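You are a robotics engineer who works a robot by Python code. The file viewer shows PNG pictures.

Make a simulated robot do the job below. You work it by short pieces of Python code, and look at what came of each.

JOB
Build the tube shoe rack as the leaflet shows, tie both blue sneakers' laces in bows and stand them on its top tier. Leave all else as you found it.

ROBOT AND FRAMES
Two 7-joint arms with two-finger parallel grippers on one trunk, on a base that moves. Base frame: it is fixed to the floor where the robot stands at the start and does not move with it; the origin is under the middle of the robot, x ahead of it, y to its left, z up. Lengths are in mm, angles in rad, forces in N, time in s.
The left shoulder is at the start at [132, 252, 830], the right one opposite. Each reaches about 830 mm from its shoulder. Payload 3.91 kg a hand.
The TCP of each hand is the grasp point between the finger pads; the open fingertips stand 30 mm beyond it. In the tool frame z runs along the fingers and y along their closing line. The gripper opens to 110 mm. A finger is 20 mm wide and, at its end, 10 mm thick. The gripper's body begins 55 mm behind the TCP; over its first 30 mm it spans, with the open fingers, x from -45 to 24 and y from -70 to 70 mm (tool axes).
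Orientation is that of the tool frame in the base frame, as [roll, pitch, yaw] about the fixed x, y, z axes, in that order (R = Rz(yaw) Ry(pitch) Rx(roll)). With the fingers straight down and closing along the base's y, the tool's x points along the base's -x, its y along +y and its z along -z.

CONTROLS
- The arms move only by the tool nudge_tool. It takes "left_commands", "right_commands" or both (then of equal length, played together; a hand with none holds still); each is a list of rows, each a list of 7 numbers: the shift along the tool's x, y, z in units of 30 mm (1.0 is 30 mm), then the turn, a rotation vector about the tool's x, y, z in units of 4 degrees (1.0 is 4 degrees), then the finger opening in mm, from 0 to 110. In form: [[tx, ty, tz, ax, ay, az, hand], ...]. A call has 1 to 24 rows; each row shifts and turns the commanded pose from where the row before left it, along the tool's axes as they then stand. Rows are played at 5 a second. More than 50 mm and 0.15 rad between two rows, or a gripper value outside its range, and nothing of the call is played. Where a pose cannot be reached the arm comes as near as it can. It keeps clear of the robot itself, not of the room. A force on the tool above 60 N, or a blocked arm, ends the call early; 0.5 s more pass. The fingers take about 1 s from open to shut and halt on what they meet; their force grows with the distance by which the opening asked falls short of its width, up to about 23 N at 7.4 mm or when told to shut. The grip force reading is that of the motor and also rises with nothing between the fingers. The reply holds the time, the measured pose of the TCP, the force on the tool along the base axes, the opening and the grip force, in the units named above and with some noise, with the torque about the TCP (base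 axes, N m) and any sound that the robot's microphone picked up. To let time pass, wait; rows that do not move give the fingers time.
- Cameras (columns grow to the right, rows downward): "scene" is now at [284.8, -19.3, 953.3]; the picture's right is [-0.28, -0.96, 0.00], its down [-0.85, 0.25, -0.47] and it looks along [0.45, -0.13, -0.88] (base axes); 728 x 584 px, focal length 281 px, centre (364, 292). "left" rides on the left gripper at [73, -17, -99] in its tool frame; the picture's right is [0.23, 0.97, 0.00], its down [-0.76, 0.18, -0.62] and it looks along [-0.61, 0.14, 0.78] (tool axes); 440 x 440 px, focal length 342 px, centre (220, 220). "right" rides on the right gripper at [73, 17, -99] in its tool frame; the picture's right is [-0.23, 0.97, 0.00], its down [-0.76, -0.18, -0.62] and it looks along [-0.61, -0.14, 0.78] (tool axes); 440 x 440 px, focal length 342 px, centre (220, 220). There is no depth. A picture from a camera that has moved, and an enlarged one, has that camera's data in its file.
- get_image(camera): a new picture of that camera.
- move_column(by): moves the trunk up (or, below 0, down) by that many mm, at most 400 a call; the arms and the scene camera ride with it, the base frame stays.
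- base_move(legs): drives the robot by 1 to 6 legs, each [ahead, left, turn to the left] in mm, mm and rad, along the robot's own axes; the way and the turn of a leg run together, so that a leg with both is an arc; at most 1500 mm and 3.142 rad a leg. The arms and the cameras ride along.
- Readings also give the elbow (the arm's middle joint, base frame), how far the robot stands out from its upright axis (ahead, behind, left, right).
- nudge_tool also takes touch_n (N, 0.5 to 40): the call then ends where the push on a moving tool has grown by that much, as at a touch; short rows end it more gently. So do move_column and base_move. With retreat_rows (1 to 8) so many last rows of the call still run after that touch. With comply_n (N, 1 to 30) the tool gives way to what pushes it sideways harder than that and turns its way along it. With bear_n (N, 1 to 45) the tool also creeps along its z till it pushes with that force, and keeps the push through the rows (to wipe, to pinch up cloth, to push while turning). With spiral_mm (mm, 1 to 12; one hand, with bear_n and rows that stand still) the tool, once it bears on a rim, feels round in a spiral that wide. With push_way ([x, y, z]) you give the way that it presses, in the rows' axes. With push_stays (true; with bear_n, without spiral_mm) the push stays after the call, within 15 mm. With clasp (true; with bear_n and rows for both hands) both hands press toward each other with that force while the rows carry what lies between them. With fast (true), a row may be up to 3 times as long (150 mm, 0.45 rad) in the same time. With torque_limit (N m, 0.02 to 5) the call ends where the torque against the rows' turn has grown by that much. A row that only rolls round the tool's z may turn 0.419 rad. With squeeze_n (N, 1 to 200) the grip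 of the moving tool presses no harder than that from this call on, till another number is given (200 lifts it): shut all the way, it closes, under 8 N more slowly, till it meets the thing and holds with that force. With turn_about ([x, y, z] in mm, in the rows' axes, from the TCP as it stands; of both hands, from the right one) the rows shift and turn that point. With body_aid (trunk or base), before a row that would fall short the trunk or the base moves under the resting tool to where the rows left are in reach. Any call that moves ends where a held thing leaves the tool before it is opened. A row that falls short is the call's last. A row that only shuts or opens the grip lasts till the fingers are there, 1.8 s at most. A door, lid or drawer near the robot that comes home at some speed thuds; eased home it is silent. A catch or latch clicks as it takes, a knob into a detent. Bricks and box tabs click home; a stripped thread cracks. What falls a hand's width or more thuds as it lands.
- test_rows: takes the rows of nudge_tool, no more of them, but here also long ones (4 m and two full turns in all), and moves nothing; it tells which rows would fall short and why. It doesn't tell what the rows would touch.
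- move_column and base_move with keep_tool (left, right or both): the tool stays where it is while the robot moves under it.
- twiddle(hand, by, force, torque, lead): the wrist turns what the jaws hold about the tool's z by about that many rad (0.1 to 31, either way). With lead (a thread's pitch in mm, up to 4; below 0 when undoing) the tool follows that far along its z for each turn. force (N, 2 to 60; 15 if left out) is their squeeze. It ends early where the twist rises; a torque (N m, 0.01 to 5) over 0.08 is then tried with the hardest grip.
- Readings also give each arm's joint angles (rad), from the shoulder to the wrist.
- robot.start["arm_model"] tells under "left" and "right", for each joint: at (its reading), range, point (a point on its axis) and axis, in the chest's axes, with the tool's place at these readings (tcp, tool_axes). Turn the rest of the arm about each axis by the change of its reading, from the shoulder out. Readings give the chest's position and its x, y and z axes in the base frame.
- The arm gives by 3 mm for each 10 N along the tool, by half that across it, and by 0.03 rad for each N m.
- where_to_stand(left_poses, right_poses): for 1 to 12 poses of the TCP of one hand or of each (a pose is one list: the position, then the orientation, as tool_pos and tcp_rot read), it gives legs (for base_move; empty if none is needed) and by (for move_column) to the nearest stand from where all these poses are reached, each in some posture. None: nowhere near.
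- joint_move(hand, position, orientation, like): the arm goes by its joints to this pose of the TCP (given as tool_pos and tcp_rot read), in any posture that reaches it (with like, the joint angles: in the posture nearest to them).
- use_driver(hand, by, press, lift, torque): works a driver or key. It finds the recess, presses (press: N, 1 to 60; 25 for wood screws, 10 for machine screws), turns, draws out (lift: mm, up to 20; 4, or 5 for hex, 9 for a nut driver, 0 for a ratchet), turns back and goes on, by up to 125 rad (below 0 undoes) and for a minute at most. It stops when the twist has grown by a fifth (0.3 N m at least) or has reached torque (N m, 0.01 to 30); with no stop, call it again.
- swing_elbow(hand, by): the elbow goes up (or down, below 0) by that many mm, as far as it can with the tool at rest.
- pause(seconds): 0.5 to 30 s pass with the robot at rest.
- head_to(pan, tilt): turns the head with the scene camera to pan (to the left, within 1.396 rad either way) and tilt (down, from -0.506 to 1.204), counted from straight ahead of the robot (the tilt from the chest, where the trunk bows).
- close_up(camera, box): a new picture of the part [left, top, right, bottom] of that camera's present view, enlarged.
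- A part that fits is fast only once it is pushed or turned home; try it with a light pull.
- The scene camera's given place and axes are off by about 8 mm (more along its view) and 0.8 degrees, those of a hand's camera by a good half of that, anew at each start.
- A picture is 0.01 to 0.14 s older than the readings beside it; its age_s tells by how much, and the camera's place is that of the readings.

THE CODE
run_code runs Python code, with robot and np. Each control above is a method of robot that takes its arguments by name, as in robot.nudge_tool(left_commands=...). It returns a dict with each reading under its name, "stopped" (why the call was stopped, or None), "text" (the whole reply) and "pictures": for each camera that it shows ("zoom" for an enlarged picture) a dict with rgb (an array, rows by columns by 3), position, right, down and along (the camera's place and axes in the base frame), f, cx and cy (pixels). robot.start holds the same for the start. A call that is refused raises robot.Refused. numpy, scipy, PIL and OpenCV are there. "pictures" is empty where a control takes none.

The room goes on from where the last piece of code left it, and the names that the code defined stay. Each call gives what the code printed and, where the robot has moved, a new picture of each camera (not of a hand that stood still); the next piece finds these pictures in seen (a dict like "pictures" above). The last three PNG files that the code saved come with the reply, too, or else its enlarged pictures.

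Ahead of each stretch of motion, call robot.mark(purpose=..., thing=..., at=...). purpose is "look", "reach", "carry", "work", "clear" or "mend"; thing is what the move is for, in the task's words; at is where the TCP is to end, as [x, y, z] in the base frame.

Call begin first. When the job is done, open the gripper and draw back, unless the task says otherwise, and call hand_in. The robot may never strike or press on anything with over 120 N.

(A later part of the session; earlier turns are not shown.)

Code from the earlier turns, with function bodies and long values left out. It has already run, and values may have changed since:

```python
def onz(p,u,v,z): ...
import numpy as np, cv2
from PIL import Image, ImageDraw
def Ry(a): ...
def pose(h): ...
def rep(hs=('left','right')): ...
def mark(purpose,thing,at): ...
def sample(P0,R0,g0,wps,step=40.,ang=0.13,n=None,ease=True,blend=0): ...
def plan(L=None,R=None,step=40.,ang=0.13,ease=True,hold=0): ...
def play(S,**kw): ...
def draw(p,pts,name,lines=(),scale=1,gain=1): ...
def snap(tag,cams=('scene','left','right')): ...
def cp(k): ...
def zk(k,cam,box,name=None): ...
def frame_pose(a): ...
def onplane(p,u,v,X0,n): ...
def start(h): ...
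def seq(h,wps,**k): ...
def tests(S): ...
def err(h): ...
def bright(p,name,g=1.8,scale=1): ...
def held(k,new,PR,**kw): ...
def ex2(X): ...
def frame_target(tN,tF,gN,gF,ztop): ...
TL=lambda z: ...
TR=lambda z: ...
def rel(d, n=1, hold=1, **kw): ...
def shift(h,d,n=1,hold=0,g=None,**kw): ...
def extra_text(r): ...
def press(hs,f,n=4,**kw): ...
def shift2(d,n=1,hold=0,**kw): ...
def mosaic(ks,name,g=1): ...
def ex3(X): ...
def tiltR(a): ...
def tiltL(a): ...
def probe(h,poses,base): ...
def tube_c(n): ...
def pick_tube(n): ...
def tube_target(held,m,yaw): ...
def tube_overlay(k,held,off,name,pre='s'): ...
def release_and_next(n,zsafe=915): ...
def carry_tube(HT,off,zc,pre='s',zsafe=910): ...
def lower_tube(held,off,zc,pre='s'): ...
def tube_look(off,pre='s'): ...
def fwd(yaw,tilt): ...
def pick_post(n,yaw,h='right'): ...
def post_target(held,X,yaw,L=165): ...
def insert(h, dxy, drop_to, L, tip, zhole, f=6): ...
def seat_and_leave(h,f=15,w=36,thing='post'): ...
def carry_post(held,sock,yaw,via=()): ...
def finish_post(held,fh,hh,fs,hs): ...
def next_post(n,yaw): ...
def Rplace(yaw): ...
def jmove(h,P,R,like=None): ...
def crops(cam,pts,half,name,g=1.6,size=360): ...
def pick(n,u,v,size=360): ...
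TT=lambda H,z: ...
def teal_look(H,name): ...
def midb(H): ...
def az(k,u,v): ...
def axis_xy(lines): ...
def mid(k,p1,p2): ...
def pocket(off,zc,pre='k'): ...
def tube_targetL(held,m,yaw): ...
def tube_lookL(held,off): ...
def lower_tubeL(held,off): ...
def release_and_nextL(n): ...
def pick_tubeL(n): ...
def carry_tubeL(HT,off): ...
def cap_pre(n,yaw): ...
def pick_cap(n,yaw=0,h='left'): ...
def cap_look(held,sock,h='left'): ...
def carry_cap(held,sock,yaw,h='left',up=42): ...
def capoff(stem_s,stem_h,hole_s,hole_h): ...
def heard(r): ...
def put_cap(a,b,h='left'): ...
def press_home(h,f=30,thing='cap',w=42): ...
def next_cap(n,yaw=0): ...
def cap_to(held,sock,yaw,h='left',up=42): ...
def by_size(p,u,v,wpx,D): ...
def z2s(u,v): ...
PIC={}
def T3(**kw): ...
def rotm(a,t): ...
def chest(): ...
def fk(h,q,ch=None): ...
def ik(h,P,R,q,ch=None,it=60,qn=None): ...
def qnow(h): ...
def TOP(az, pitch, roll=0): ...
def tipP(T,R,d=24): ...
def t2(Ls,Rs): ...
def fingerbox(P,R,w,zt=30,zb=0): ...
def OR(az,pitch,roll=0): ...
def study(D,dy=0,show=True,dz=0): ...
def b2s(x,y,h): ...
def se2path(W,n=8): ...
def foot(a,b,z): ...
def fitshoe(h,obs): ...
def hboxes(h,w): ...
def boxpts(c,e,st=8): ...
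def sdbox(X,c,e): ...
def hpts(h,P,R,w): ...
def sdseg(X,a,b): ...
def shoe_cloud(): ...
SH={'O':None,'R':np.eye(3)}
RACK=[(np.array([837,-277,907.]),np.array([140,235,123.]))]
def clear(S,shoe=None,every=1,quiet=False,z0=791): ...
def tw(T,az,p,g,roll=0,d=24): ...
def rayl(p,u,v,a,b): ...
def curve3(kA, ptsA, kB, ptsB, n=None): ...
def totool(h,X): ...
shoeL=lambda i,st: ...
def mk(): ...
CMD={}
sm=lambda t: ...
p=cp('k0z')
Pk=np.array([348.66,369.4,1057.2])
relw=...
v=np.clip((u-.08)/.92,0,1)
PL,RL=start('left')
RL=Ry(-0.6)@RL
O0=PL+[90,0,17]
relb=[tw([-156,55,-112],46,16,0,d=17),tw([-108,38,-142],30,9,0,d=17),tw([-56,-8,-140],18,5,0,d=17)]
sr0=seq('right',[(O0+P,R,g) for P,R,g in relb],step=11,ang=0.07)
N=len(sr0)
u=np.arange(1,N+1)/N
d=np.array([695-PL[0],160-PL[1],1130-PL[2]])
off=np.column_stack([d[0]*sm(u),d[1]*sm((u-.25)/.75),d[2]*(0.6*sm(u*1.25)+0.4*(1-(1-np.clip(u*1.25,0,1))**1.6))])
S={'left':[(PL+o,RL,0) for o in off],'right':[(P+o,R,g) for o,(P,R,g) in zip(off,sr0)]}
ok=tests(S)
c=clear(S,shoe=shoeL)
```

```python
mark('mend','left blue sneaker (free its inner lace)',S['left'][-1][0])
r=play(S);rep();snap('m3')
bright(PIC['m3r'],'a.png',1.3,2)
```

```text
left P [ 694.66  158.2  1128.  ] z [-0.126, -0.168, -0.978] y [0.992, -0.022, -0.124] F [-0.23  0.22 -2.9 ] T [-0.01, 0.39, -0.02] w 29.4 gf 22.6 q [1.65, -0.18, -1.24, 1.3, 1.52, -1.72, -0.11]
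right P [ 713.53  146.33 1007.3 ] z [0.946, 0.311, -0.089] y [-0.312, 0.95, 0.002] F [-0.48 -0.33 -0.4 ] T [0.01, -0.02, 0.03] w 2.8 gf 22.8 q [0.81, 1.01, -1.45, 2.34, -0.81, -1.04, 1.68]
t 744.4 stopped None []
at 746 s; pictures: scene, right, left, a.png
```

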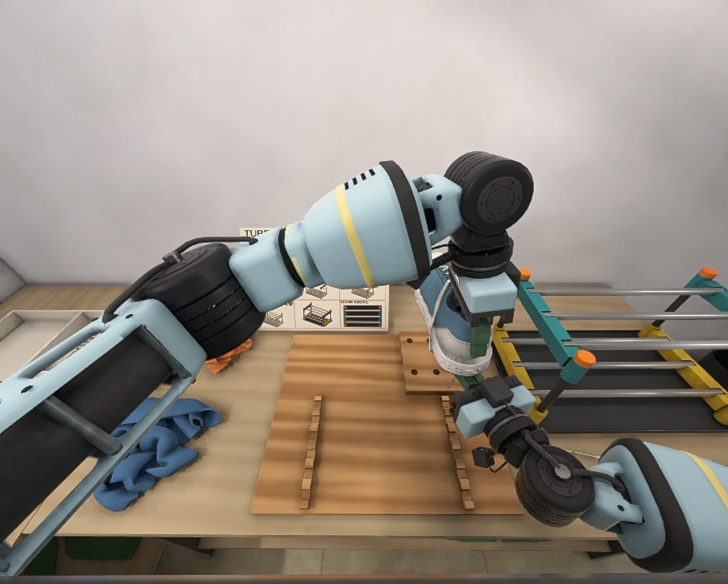

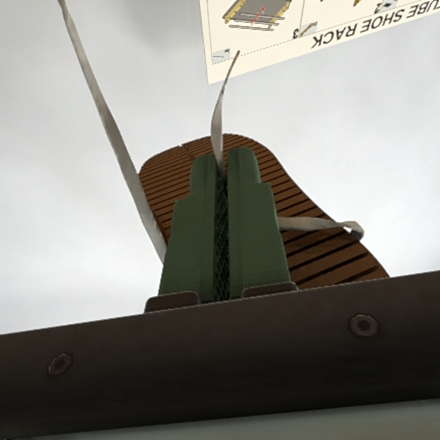

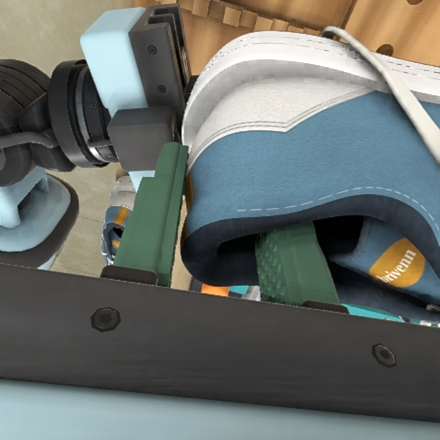

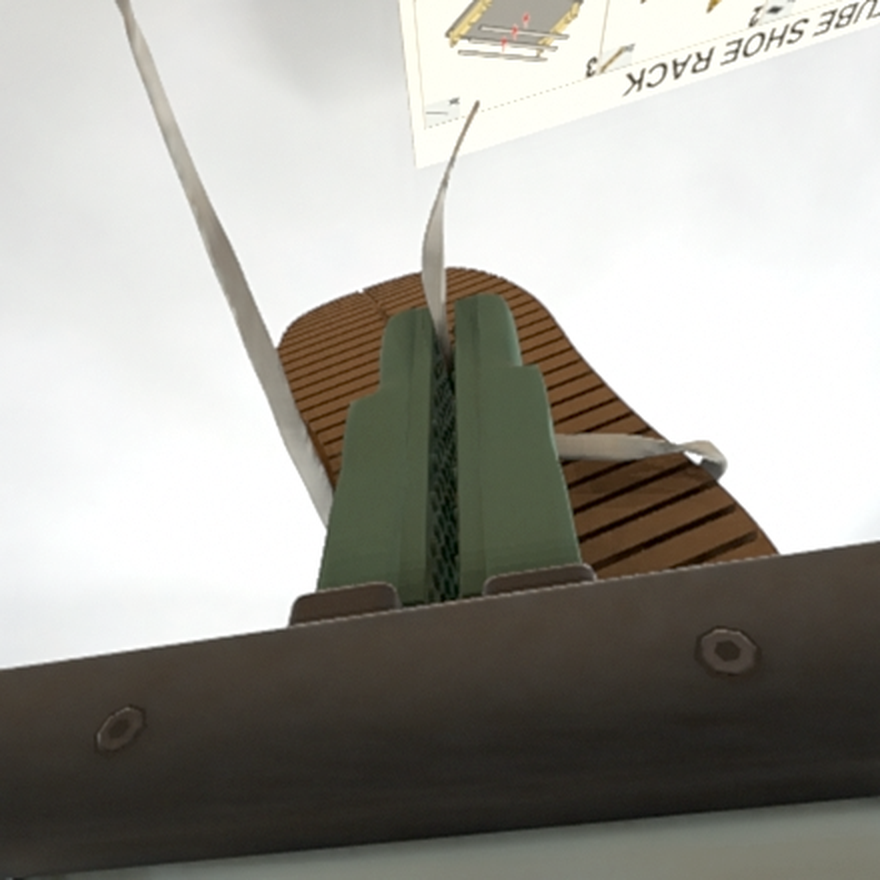

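```python
PL,RL=start('left');PR,RR=start('right')
dd=np.array([-4,75,-100])
mark('carry','left blue sneaker (set down for tying)',PL+dd)
S=plan(L=[(PL+[0,5,-25],RL,0),(PL+dd,RL,0)],R=[(PR+[0,5,-25],RR,0),(PR+dd,RR,0)],step=12)
c=clear(S,shoe=shoeL,every=3)
if tests(S) and c['r_bench'][0]>8: r=play(S);rep();snap('m4');zk('m4z','scene',[380,320,500,440],'a.png')
```

```text
arms 242.8@0  | fingers 78.6@11 rfina/tipa | hand-arm 118.7@9 ltipb | hands 50.4@11 ltipb/dark | l_armz 313.7@11  | l_bench 280.6@11 body | l_jmarg 22.4@0  | l_shoe 28.2@11 body | l_tipbench 206.7@11 tipa | l_tipshoe -6.7@0 finb | r_armz 76.3@11  | r_bench 20.1@11 cam | r_jmarg 19.0@0  | r_shoe 20.4@0 dark | r_tipbench 104.9@11 tipa | r_tipshoe 30.1@0 fina | rack 105.8@0 rbody
every row is in reach
left P [ 691.31  235.14 1028.5 ] z [-0.127, -0.172, -0.977] y [0.992, -0.024, -0.124] F [ 0.24 -0.44 -4.3 ] T [-0.12, 0.35, -0.02] w 29.4 gf 23.3 q [1.46, 0.08, -1.35, 1.59, 1.44, -1.61, -0.11]
right P [709.34 220.02 908.4 ] z [0.946, 0.312, -0.089] y [-0.313, 0.95, 0.002] F [0.24 0.99 0.2 ] T [-0.01, -0.0, 0.0] w 2.8 gf 22.8 q [0.7, 0.7, -1.54, 2.01, -1.02, -1.09, 1.76]
t 749.9 stopped None []
at 752 s; pictures: scene, right, left, a.png
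```

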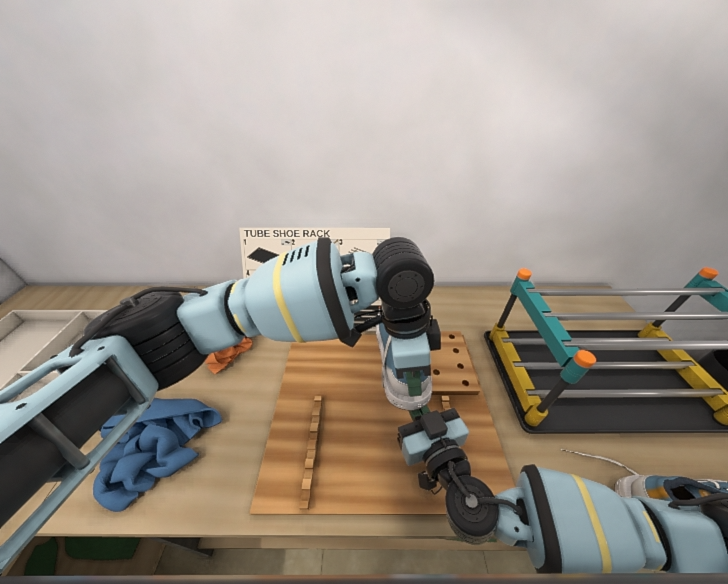

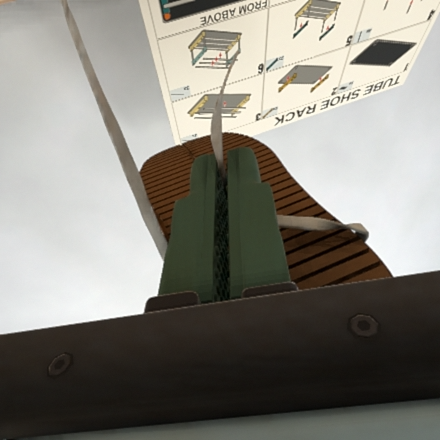

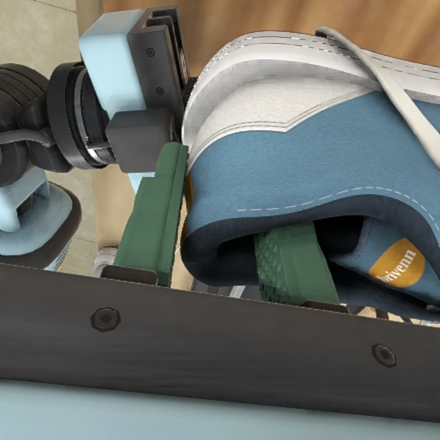

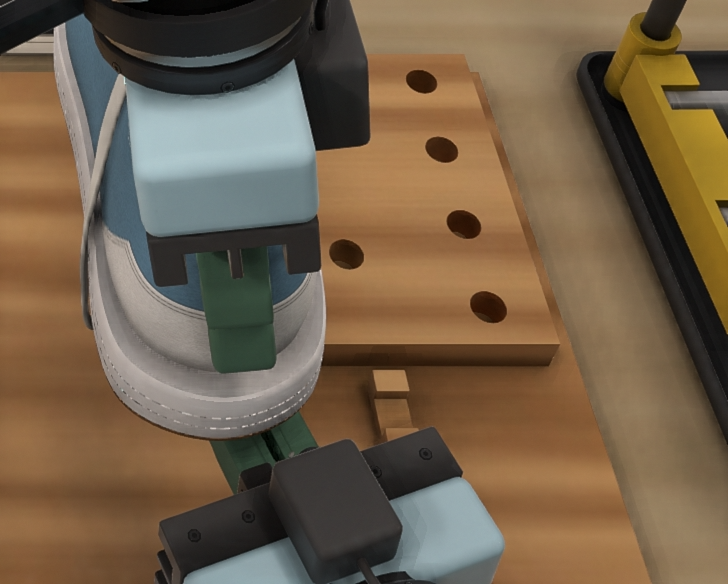

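```python
p=cp('m2z');print('B at board',onz(p,194,212,791)-np.array([678.56+90,320.14,887+17]),onz(p,196,185,811)-np.array([678.56+90,320.14,887+17]))
PL,RL=pose('left');O0=PL+[90,0,17]
p=cp('m4r')
for uv in[(66,0),(100,100),(140,190),(163,255)]: print([np.round(onplane(p,*uv,O0+[x,0,0],np.array([1,0,0]))-O0) for x in(-45,-30,-15)])
a=PIC['m3r']['rgb'].astype(float);b_=PIC['m4r']['rgb'].astype(float)
Image.fromarray(np.dstack([a[...,1],b_[...,1],b_[...,1]]).astype(np.uint8)).resize((880,880),Image.LANCZOS).save('a.png')
zk('m4pz','scene',[545,430,665,530],'b.png')
```

```text
B at board [ -13.08  -45.88 -113.  ] [ -6.3  -46.66 -93.  ]
[array([ -45.,  -41., -209.]), array([ -30.,  -42., -211.]), array([ -15.,  -43., -212.])]
[array([ -45.,  -43., -180.]), array([ -30.,  -45., -178.]), array([ -15.,  -46., -176.])]
[array([ -45.,  -42., -144.]), array([ -30.,  -44., -137.]), array([ -15.,  -45., -131.])]
[array([ -45.,  -44., -110.]), array([ -30.,  -45., -100.]), array([-15., -46., -89.])]
at 754 s; pictures: a.png, b.png
```

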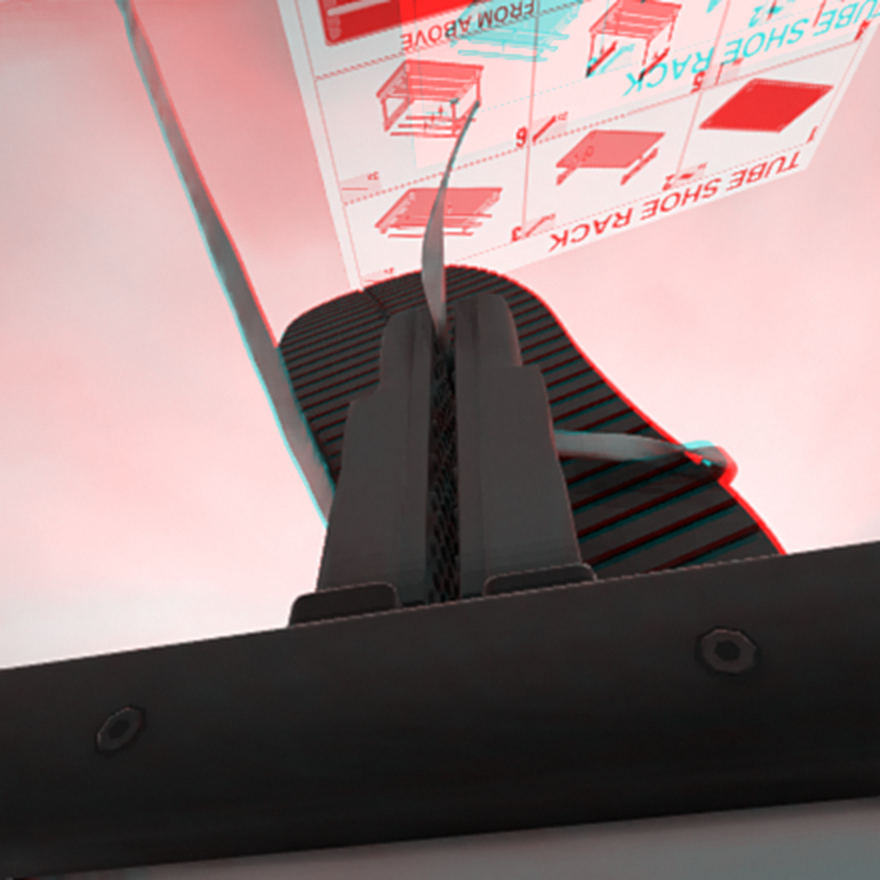

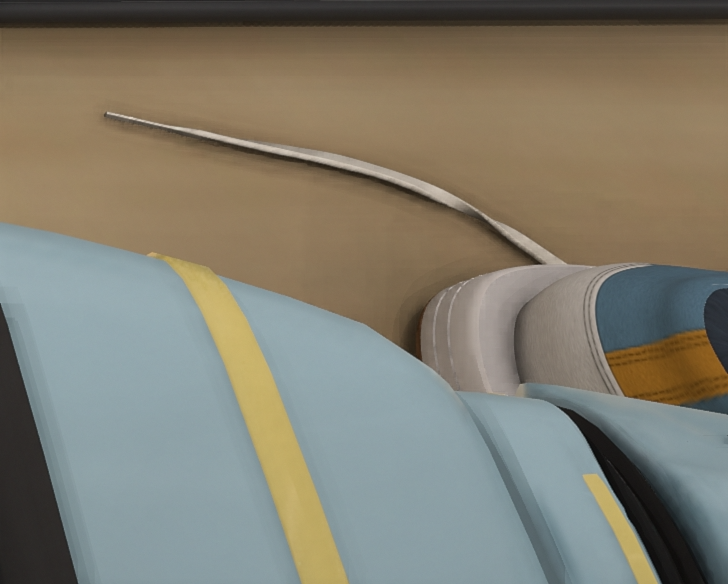

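```python
PL,RL=start('left');O0=PL+[90,0,17]
relb=[tw([-50,6,-164],28,5,0,d=17),tw([-25,8,-166],58,5,0,d=17),tw([8,8,-166],60,5,0,d=17)]
sr0=seq('right',[(O0+P,R,g) for P,R,g in relb],step=9,ang=0.07)
N=len(sr0);u=np.arange(1,N+1)/N
d=np.array([680-PL[0],240-PL[1],1128-PL[2]])
off=np.outer(sm(u*1.9),d)
S={'left':[(PL+o,RL,0) for o in off],'right':[(P+o,R,g) for o,(P,R,g) in zip(off,sr0)]}
print(N);ok=tests(S);c=clear(S,shoe=shoeL)
if ok and c['r_shoe'][0]>6 and c['rack'][0]>20 and c['r_bench'][0]>12:
    mark('mend','inner lace of the left sneaker',S['right'][-1][0])
    r=play(S);rep();snap('m5');bright(PIC['m5r'],'a.png',1.3,2)
```

```text
16
every row is in reach
arms 246.3@0  | fingers 82.5@0 ltipa/fina | hand-arm 119.2@0 ltipb | hands 53.2@0 ltipb/dark | l_armz 317.6@0  | l_bench 284.4@0 body | l_jmarg 26.2@15  | l_shoe 28.2@15 body | l_tipbench 210.5@0 tipa | l_tipshoe -6.7@0 finb | r_armz 75.9@0  | r_bench 19.8@0 cam | r_jmarg 1.1@15  | r_shoe 16.4@6 dark | r_tipbench 104.6@0 tipa | r_tipshoe 34.1@0 fina | rack 21.3@15 rarm
left P [ 678.88  238.99 1126.6 ] z [-0.128, -0.17, -0.977] y [0.992, -0.021, -0.126] F [-0.36 -0.06 -3.4 ] T [0.03, 0.36, -0.02] w 29.3 gf 22.7 q [1.6, 0.06, -1.23, 1.63, 1.58, -1.75, -0.02]
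right P [769.98 234.61 980.  ] z [0.498, 0.863, -0.085] y [-0.866, 0.5, -0.002] F [-0.98 -0.21  1.  ] T [-0.0, 0.02, 0.01] w 2.8 gf 23.3 q [1.14, 0.87, -1.61, 1.86, -1.93, -0.26, 2.97]
t 759.8 stopped None []
at 762 s; pictures: scene, right, left, a.png
```

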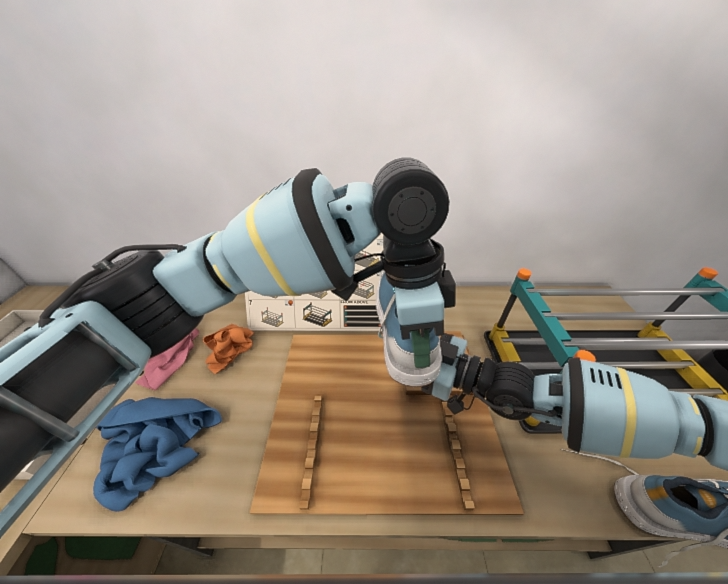

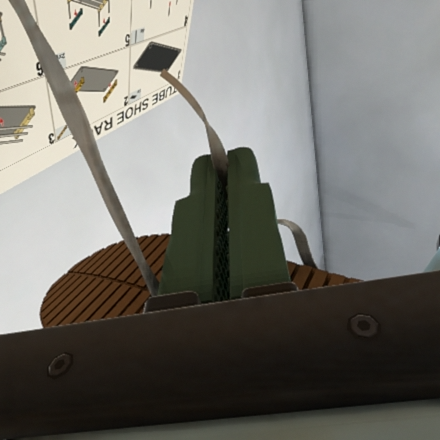

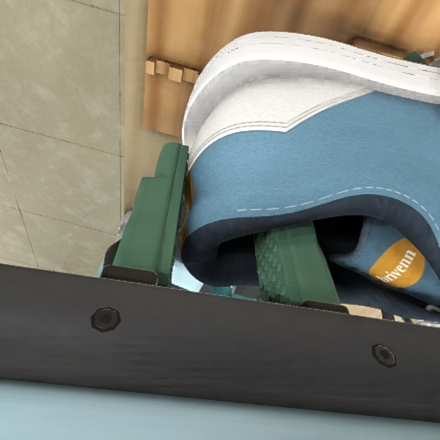

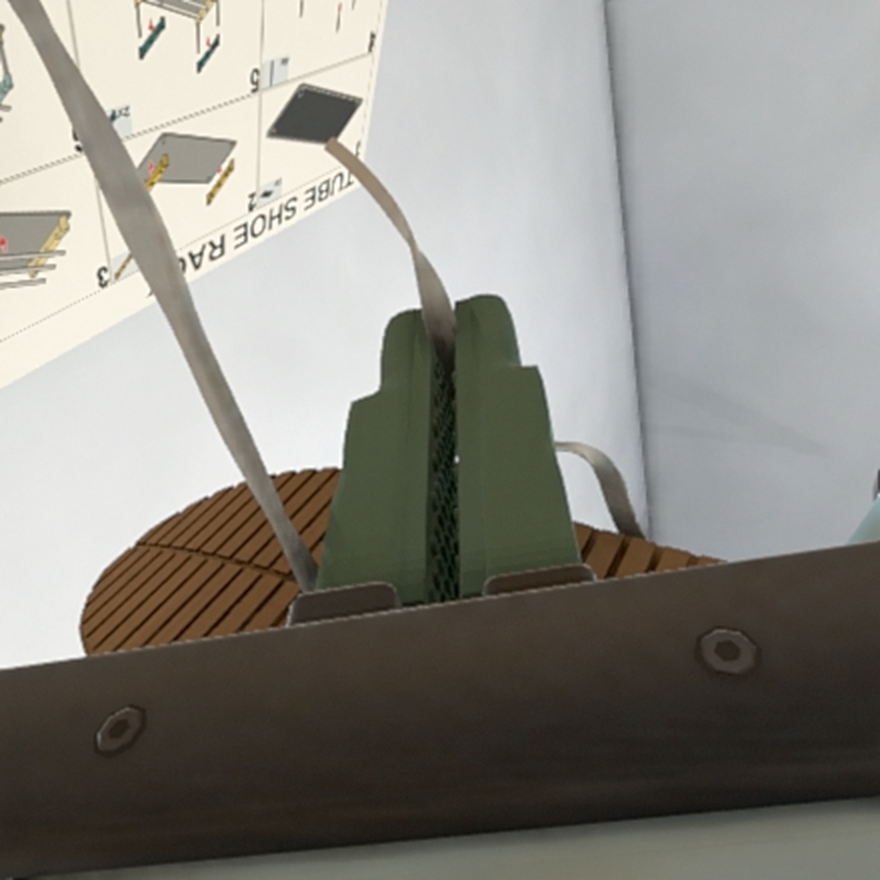

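```python
PL,RL=pose('left');O0=PL+[90,0,17]
Bl=[O0+np.array(v) for v in([-15,-46,-89],[-15,-45,-131],[-15,-46,-176],[-15,-43,-212],[-15,-43,-250])]
draw(cp('m5r'),Bl,'a.png',lines=[Bl],scale=2,gain=1.3)
print(totool('right',np.array(Bl)))
zk('m5z','scene',[370,330,490,430],'b.png')
```

```text
[[-70.58  -7.01 -50.26]
 [-28.81  -6.42 -45.85]
 [ 16.1   -6.83 -42.9 ]
 [ 51.75  -5.25 -37.26]
 [ 89.62  -5.18 -34.04]]
at 764 s; pictures: a.png, b.png
```

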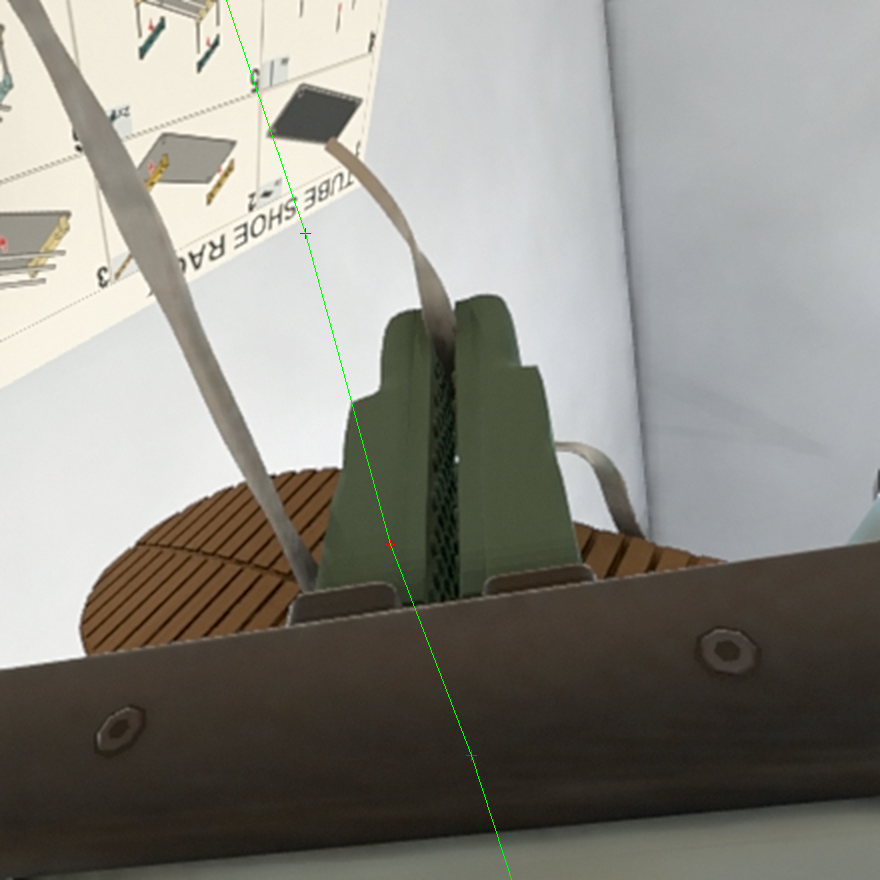

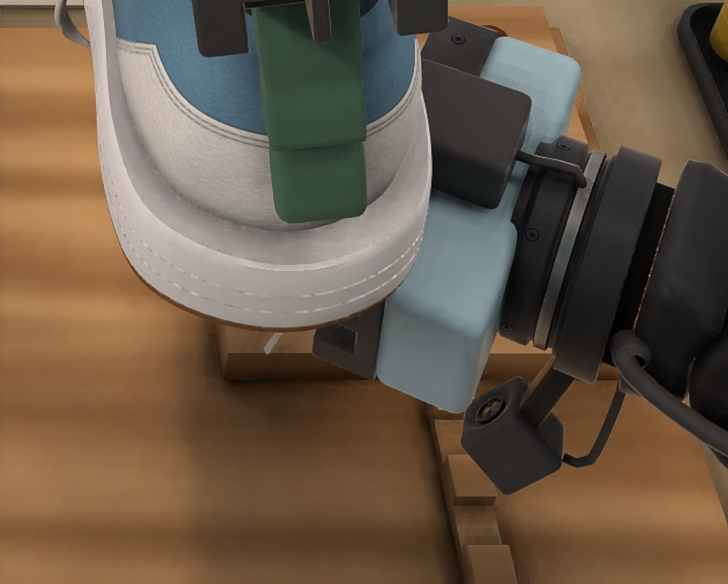

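```python
PL,RL=start('left');PR,RR=start('right');O0=PL+[90,0,17]
P2,R2,_=tw([6,8,-166],54,9,0,d=17)
d1=np.array([-40,0,-8]);d2=np.array([-30,45,-75])
S=plan(L=[(PL+d1,RL,0),(PL+d2,RL,0)],R=[(O0+P2+d1,R2,0),(O0+P2+d2,R2,0)],step=12)
c=clear(S,shoe=shoeL,every=2)
mark('carry','left blue sneaker (set down for tying)',PL+d2)
if tests(S) and c['r_bench'][0]>8 and c['r_shoe'][0]>5: r=play(S);rep();snap('m6');zk('m6z','scene',[340,340,480,460],'a.png')
```

```text
arms 243.2@4  | fingers 106.3@4 rfina/tipa | hand-arm 111.0@11 ltipb | hands 69.5@4 ltipa/dark | l_armz 315.9@11  | l_bench 303.6@11 body | l_jmarg 26.1@0  | l_shoe 28.2@11 body | l_tipbench 229.7@11 tipa | l_tipshoe -6.7@0 finb | r_armz 87.5@11  | r_bench 24.9@11 cam | r_jmarg 13.6@0  | r_shoe 8.1@4 dark | r_tipbench 101.1@11 tipb | r_tipshoe 48.3@4 finb | rack 28.5@0 rarm
every row is in reach
left P [ 649.96  285.97 1051.3 ] z [-0.128, -0.167, -0.978] y [0.992, -0.024, -0.125] F [-0.62 -0.15 -4.2 ] T [0.02, 0.38, -0.01] w 29.3 gf 23.2 q [1.45, 0.23, -1.3, 1.87, 1.48, -1.67, 0.02]
right P [735.69 277.79 906.4 ] z [0.582, 0.798, -0.154] y [-0.808, 0.589, 0.001] F [ 0.81 -0.15 -0.5 ] T [0.0, 0.0, -0.01] w 2.8 gf 22.4 q [0.87, 0.72, -1.49, 1.83, -1.25, -0.29, 2.1]
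t 767.5 stopped None []
at 770 s; pictures: scene, right, left, a.png
```

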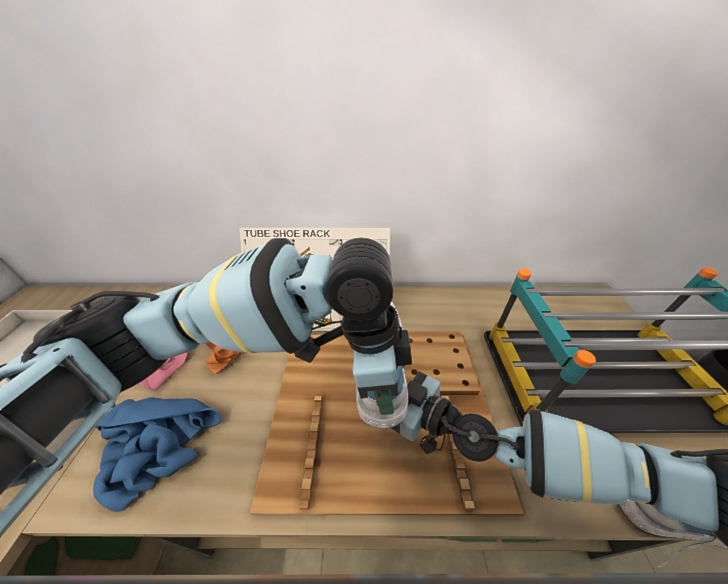

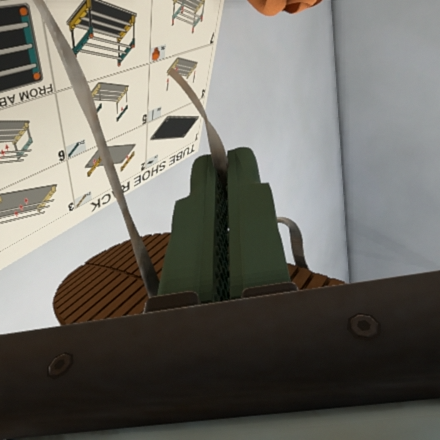

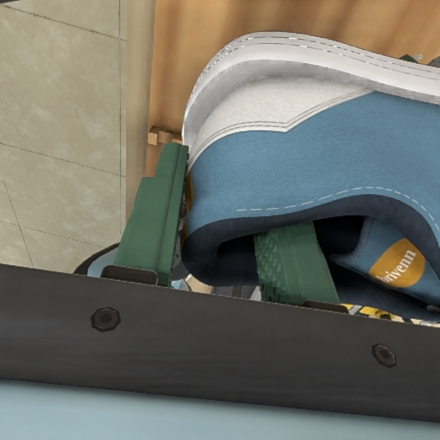

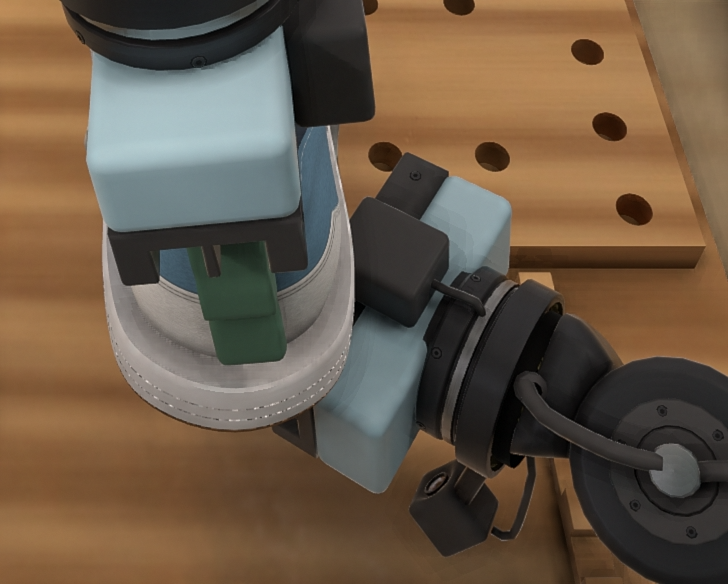

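```python
PL,RL=start('left');O0=PL+[90,0,17]
relw=[tw([-45,52,-166],48,11,0,d=17),tw([-98,66,-160],44,13,0,d=17),tw([-152,62,-112],50,20,0,d=17),tw([-162,42,-34],56,27,0,d=17)]
sr0=seq('right',[(O0+P,R,g) for P,R,g in relw],step=14,ang=0.07)
N=len(sr0);u=np.arange(1,N+1)/N
zr=np.array([P[2] for P,R,g in sr0])-O0[2]
d=np.array([680-PL[0],335-PL[1],888-PL[2]])
fz=np.maximum.accumulate(np.clip((zr-zr[0])/(zr[-1]-zr[0]),0,1))*0.82+0.18*sm(u*1.5)
off=np.column_stack([d[0]*sm((u-.3)/.7),d[1]*sm((u-.2)/.8),d[2]*fz])
S={'left':[(PL+o,RL,0) for o in off],'right':[(P+o,R,g) for o,(P,R,g) in zip(off,sr0)]}
print(N);ok=tests(S);c=clear(S,shoe=shoeL)
if ok and c['r_shoe'][0]>5 and c['hands'][0]>10 and c['r_bench'][0]>10:
    mark('carry','left blue sneaker (set down for tying)',S['left'][-1][0])
    r=play(S);rep();snap('m7')
    zk('m7z','scene',[320,350,490,500],'a.png')
```

```text
22
every row is in reach
arms 150.7@21  | fingers 50.8@21 rfinb/finb | hand-arm 83.8@4 ltipb | hands 18.7@21 rdark/body | l_armz 225.0@21  | l_bench 138.6@21 body | l_jmarg 33.8@0  | l_shoe 28.2@21 body | l_tipbench 64.7@21 tipa | l_tipshoe -6.7@0 finb | r_armz 79.0@9  | r_bench 10.0@10 cam | r_jmarg 41.6@21  | r_shoe 3.3@5 dark | r_tipbench 65.2@21 tipb | r_tipshoe 36.2@12 finb | rack 83.2@0 rarm
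at 772 s; pictures: scene
```

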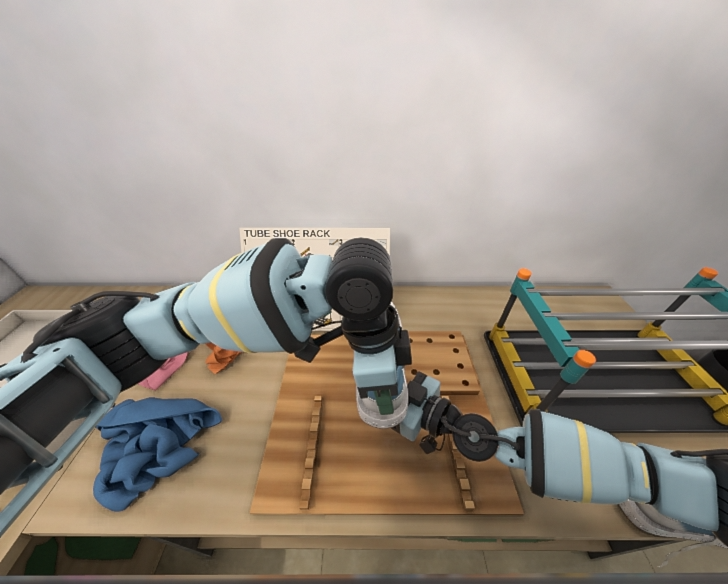

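```python
relw=[tw([-40,50,-171],46,8,0,d=17),tw([-98,66,-163],42,11,0,d=17),tw([-152,62,-112],50,20,0,d=17),tw([-163,42,-34],56,26,0,d=17)]
sr0=seq('right',[(O0+P,R,g) for P,R,g in relw],step=14,ang=0.07)
N=len(sr0);u=np.arange(1,N+1)/N
zr=np.array([P[2] for P,R,g in sr0])-O0[2]
fz=np.maximum.accumulate(np.clip((zr-zr[0])/(zr[-1]-zr[0]),0,1))*0.82+0.18*sm((u-.3)/.7)
off=np.column_stack([d[0]*sm((u-.3)/.7),d[1]*sm((u-.2)/.8),d[2]*fz])
S={'left':[(PL+o,RL,0) for o in off],'right':[(P+o,R,g) for o,(P,R,g) in zip(off,sr0)]}
print(N);ok=tests(S);c=clear(S,shoe=shoeL)
if ok and c['r_shoe'][0]>5 and c['hands'][0]>10 and c['r_bench'][0]>10:
    mark('carry','left blue sneaker (set down for tying)',S['left'][-1][0])
    r=play(S);rep();snap('m7')
    zk('m7z','scene',[320,350,490,500],'a.png')
```

```text
22
every row is in reach
arms 154.1@21  | fingers 51.8@21 lfinb/finb | hand-arm 91.6@19 lbody | hands 20.7@21 rdark/body | l_armz 225.0@21  | l_bench 138.6@21 body | l_jmarg 33.7@6  | l_shoe 28.2@21 body | l_tipbench 64.7@21 tipa | l_tipshoe -6.7@0 finb | r_armz 79.3@4  | r_bench 18.3@4 cam | r_jmarg 42.0@21  | r_shoe 9.3@0 dark | r_tipbench 65.3@21 tipa | r_tipshoe 37.3@12 finb | rack 84.3@0 rarm
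left P [680.47 335.78 885.7 ] z [-0.128, -0.169, -0.977] y [0.992, -0.025, -0.125] F [ 0.53  0.2  -4.4 ] T [0.01, 0.37, -0.02] w 29.3 gf 22.9 q [1.22, 0.37, -1.47, 1.72, 1.24, -1.42, -0.26]
right P [597.96 364.59 878.3 ] z [0.498, 0.749, -0.436] y [-0.832, 0.554, 0.002] F [ 0.2  -0.75  0.2 ] T [0.01, -0.03, 0.03] w 2.8 gf 23.0 q [0.95, 0.53, -1.82, 2.1, -0.43, -0.78, 1.3]
t 778.9 stopped None []
at 781 s; pictures: scene, right, left, a.png
```

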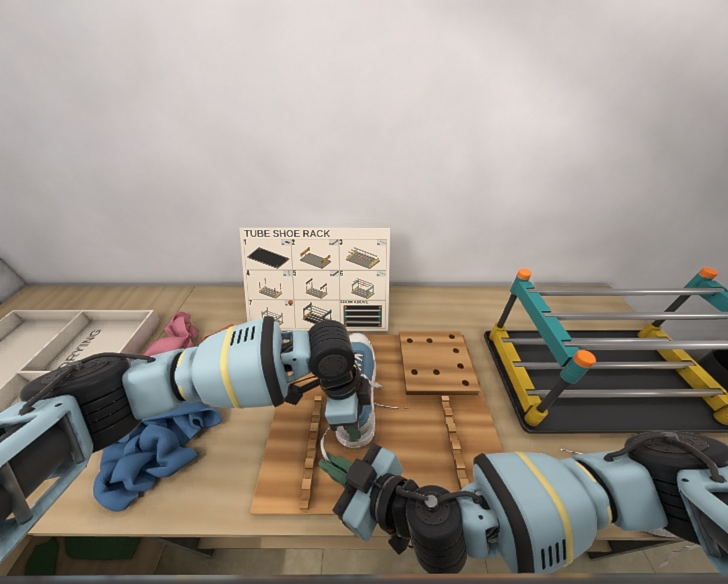

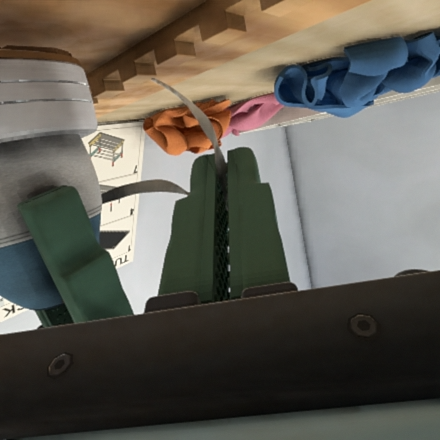

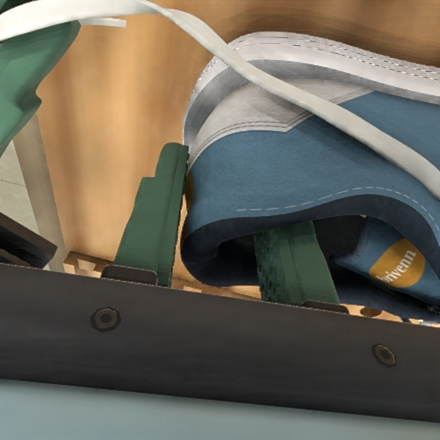

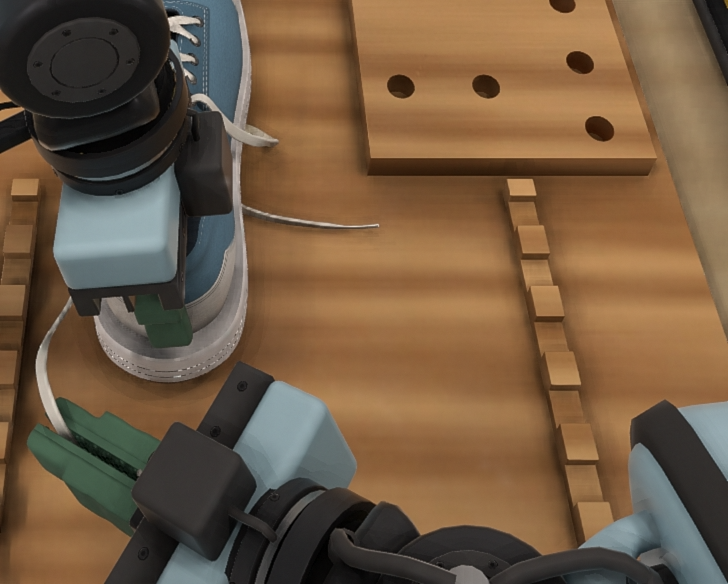

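```python
PL,RL=start('left');O0=PL+[90,0,17]
under=tw([-45,58,-176],42,9,0,d=17);mid1=tw([-98,66,-163],42,11,0,d=17);mid2=tw([-152,62,-112],50,20,0,d=17);beh=tw([-163,42,-34],56,26,0,d=17)
su=seq('right',[(O0+P,R,g) for P,R,g in(mid2,mid1,under)],step=16,ang=0.08);N1=len(su)
zr=np.array([P[2] for P,R,g in su])-O0[2];u=np.arange(1,N1+1)/N1
TOPP=np.array([655,112,1099.])
f1=np.clip((-34-zr)/142,0,1)*0.72+0.28*sm(u*1.3)
up=np.column_stack([0*u,0*u,(1085-PL[2])*f1])
N2=9;u=np.arange(1,N2+1)/N2
ac=np.column_stack([(TOPP[0]-PL[0])*sm(u),(TOPP[1]-PL[1])*sm(u),1085-PL[2]+(TOPP[2]-1085)*np.clip(u*2,0,1)])
sd=sample(O0+under[0],under[1],0,[(O0+P,R,g) for P,R,g in(mid1,mid2,beh)],n=15);N3=15;u=np.arange(1,N3+1)/N3
zr=np.array([P[2] for P,R,g in sd])-O0[2]
f3=np.clip((zr+176)/142,0,1)*0.66+0.34*sm(u*1.6)
FIN=np.array([680,338,888.])
dn=TOPP-PL+np.column_stack([(FIN[0]-TOPP[0])*u,(FIN[1]-TOPP[1])*(0.5*u+0.5*sm(u)),(FIN[2]-TOPP[2])*f3])
off=np.vstack([up,ac,dn]);sr0=su+[su[-1]]*N2+sd
S={'left':[(PL+o,RL,0) for o in off],'right':[(P+o,R,g) for o,(P,R,g) in zip(off,sr0)]}
print(N1,len(off));print(np.round(off[N1+N2-1:]+PL));ok=tests(S);c=clear(S,shoe=shoeL)
```

```text
15 39
[[ 655.  112. 1099.]
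 [ 657.  121. 1092.]
 [ 658.  133. 1082.]
 [ 660.  146. 1070.]
 [ 662.  162. 1055.]
 [ 663.  179. 1034.]
 [ 665.  197. 1012.]
 [ 667.  216.  992.]
 [ 668.  234.  974.]
 [ 670.  253.  959.]
 [ 672.  271.  945.]
 [ 673.  288.  930.]
 [ 675.  304.  916.]
 [ 677.  317.  901.]
 [ 678.  329.  888.]
 [ 680.  338.  888.]]
every row is in reach
arms 154.3@38  | fingers 51.8@38 lfinb/finb | hand-arm 91.8@1 lbody | hands 20.7@38 rdark/body | l_armz 225.0@37  | l_bench 138.6@38 body | l_jmarg 10.0@23  | l_shoe 28.2@38 body | l_tipbench 64.7@38 tipa | l_tipshoe -6.7@0 finb | r_armz 83.9@31  | r_bench 8.6@31 cam | r_jmarg 32.9@26  | r_shoe 12.6@29 body | r_tipbench 58.2@36 tipa | r_tipshoe 37.3@7 finb | rack 87.8@23 rbody
at 783 s; pictures: scene
```

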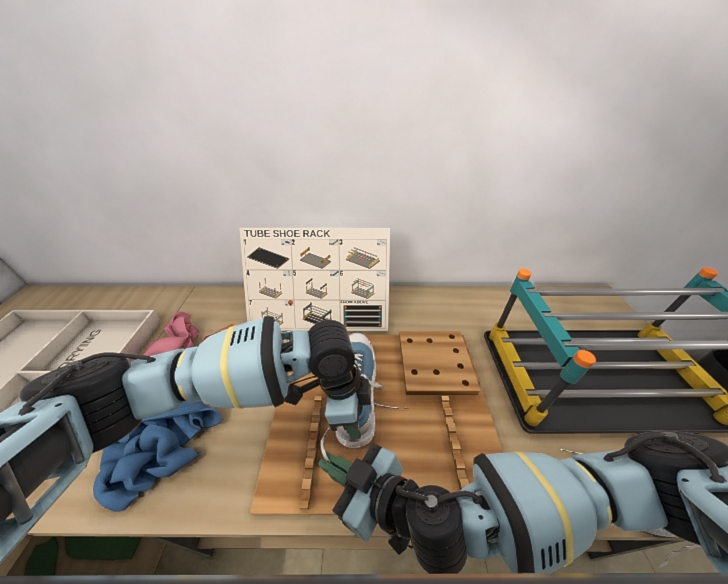

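```python
RACK[1:]=[(np.array([662,120,799.]),np.array([98,8,8.])),(np.array([662,425,799.]),np.array([98,8,8.])),(np.array([870,126,801.]),np.array([91,88,10.]))]
f3=np.clip((zr+176)/142,0,1)*0.68+0.32*sm(u*1.2)
dn=TOPP-PL+np.column_stack([(FIN[0]-TOPP[0])*u,(FIN[1]-TOPP[1])*(0.5*u+0.5*sm(u)),(FIN[2]-TOPP[2])*f3])
off=np.vstack([up,ac,dn])
S={'left':[(PL+o,RL,0) for o in off],'right':[(P+o,R,g) for o,(P,R,g) in zip(off,sr0)]}
c=clear(S,shoe=shoeL)
if c['rack'][0]>10 and c['r_bench'][0]>12:
    mark('mend','left blue sneaker (lay its inner lace out straight)',S['left'][-1][0])
    r=play({h:s[:15] for h,s in S.items()})
    if not r['stopped']: r=play({h:s[15:] for h,s in S.items()})
    rep();snap('m8');zk('m8z','scene',[320,350,490,500],'a.png')
```

```text
arms 154.3@38  | fingers 51.8@38 lfinb/finb | hand-arm 91.8@1 lbody | hands 20.7@38 rdark/body | l_armz 225.0@37  | l_bench 138.6@38 body | l_jmarg 10.0@23  | l_shoe 28.2@38 body | l_tipbench 64.7@38 tipa | l_tipshoe -6.7@0 finb | r_armz 97.2@34  | r_bench 16.9@35 cam | r_jmarg 30.0@27  | r_shoe 12.6@29 body | r_tipbench 58.6@36 tipa | r_tipshoe 37.3@7 finb | rack 32.6@27 rcam
left P [677.45 337.6  885.  ] z [-0.127, -0.169, -0.977] y [0.992, -0.022, -0.125] F [-0.48 -0.33 -2.8 ] T [-0.01, 0.39, -0.01] w 29.1 gf 23.4 q [1.26, 0.38, -1.52, 1.74, 1.27, -1.38, -0.24]
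right P [596.75 367.24 879.2 ] z [0.5, 0.749, -0.435] y [-0.831, 0.556, 0.0] F [-0.59  0.16 -0.8 ] T [0.0, 0.03, 0.02] w 2.8 gf 22.7 q [0.92, 0.52, -1.8, 2.09, -0.43, -0.78, 1.28]
t 793.0 stopped None []
at 795 s; pictures: scene, a.png
```

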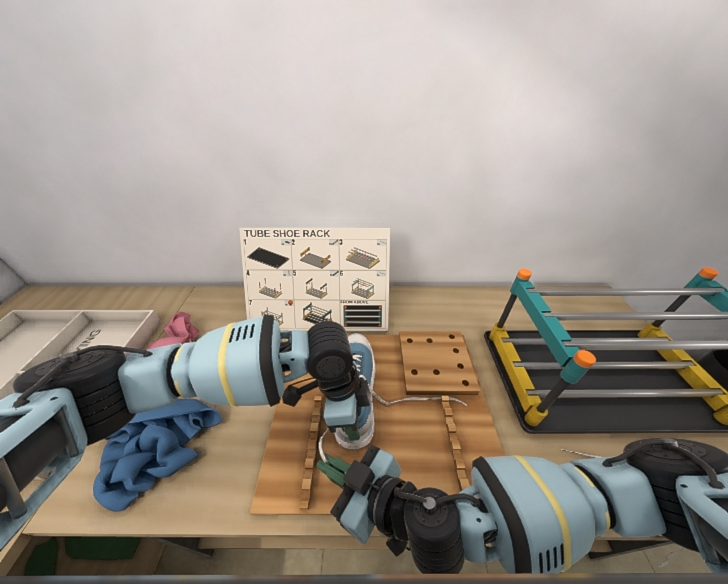

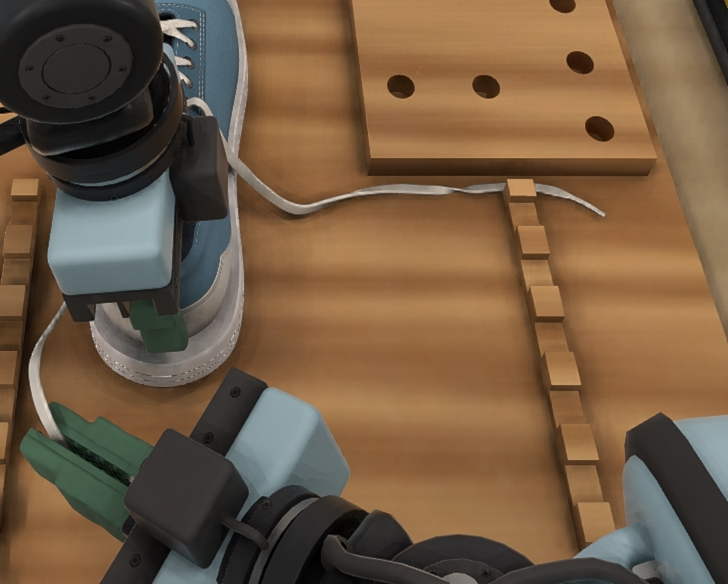

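```python
mark('carry','left blue sneaker (set down for tying)',[678,337,874])
r=shift('left',[0,0,-15],n=7,touch_n=3);rep('left')
```

```text
STOPPED: stopped in row 7 (left hand): the force on the tool changed by as much as was asked; the commanded pose now lies on the row's line, as far along as the tool got
left P [678.47 339.34 872.1 ] z [-0.124, -0.16, -0.979] y [0.992, -0.02, -0.123] F [ 0.01 -0.45  0.7 ] T [0.1, 0.05, 0.01] w 29.1 gf 23.3 q [1.26, 0.37, -1.55, 1.71, 1.26, -1.35, -0.25]
t 798.0 stopped stopped in row 7 (left hand): the force on the tool changed by as much as was asked; the commanded pose now lies on the row's line, as far along as the tool got []
at 798 s; pictures: scene, left
```

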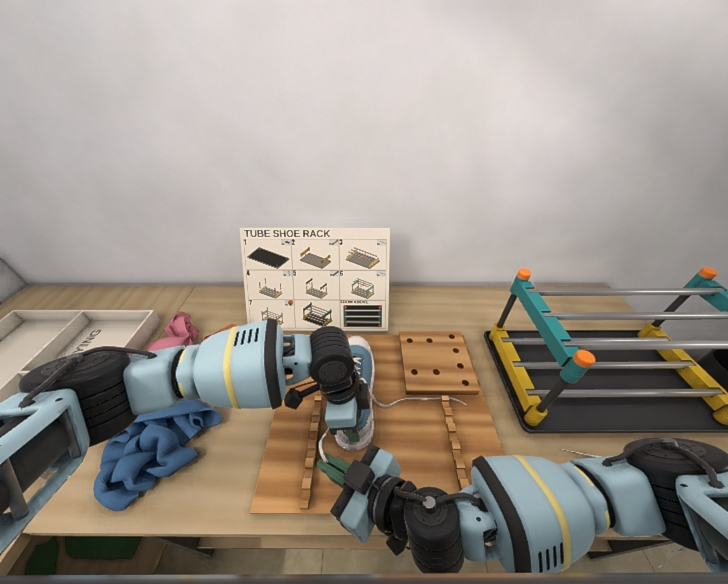

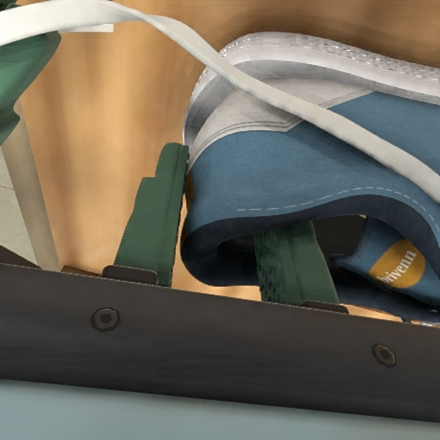

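```python
P,R=pose('left');PR,RR=start('right');CMD['left']=None
SH['O']=P+[90,0,17]
S={'left':[(P+R[:,2]*2,R,33),(P+R[:,2]*4+[1,0,0],R,41),(P+R[:,2]*6+[2,0,0],R,51),(P+R[:,2]*6+[2,0,0],R,60),(P+R[:,2]*6+[2,0,0],R,60)]}
S['right']=sample(PR,RR,0,[(PR+[-8,0,-8],RR,0)],n=2);S['right']+=[S['right'][-1]]*3
clear(S)
mark('clear','left blue sneaker',P+[0,0,60])
r=play(S);rep()
```

```text
arms 151.3@0  | fingers 32.1@4 rfinb/finb | hand-arm 96.3@0 lbody | hands 21.5@0 lbody/body | l_armz 203.3@2  | l_bench 116.5@4 body | l_jmarg 66.0@0  | l_shoe 21.6@2 body | l_tipbench 39.3@3 tipa | l_tipshoe -7.1@3 fina | r_armz 104.9@4  | r_bench 21.5@4 cam | r_jmarg 43.1@0  | r_shoe 57.1@0 body | r_tipbench 57.3@1 tipa | r_tipshoe 55.7@0 tipb | rack 48.2@4 rtipa
left P [678.36 335.75 872.3 ] z [-0.106, -0.164, -0.981] y [0.994, -0.026, -0.103] F [-6.18  1.41 11.6 ] T [0.15, -0.37, 0.06] w 58.4 gf 0.0 q [1.25, 0.37, -1.55, 1.72, 1.24, -1.34, -0.25]
right P [589.02 369.8  868.7 ] z [0.505, 0.747, -0.432] y [-0.829, 0.56, -0.001] F [-0.41  0.08  0.9 ] T [0.02, 0.06, -0.02] w 2.8 gf 23.4 q [0.89, 0.52, -1.8, 2.07, -0.46, -0.77, 1.28]
t 800.8 stopped None []
at 801 s; pictures: scene, right, left
```

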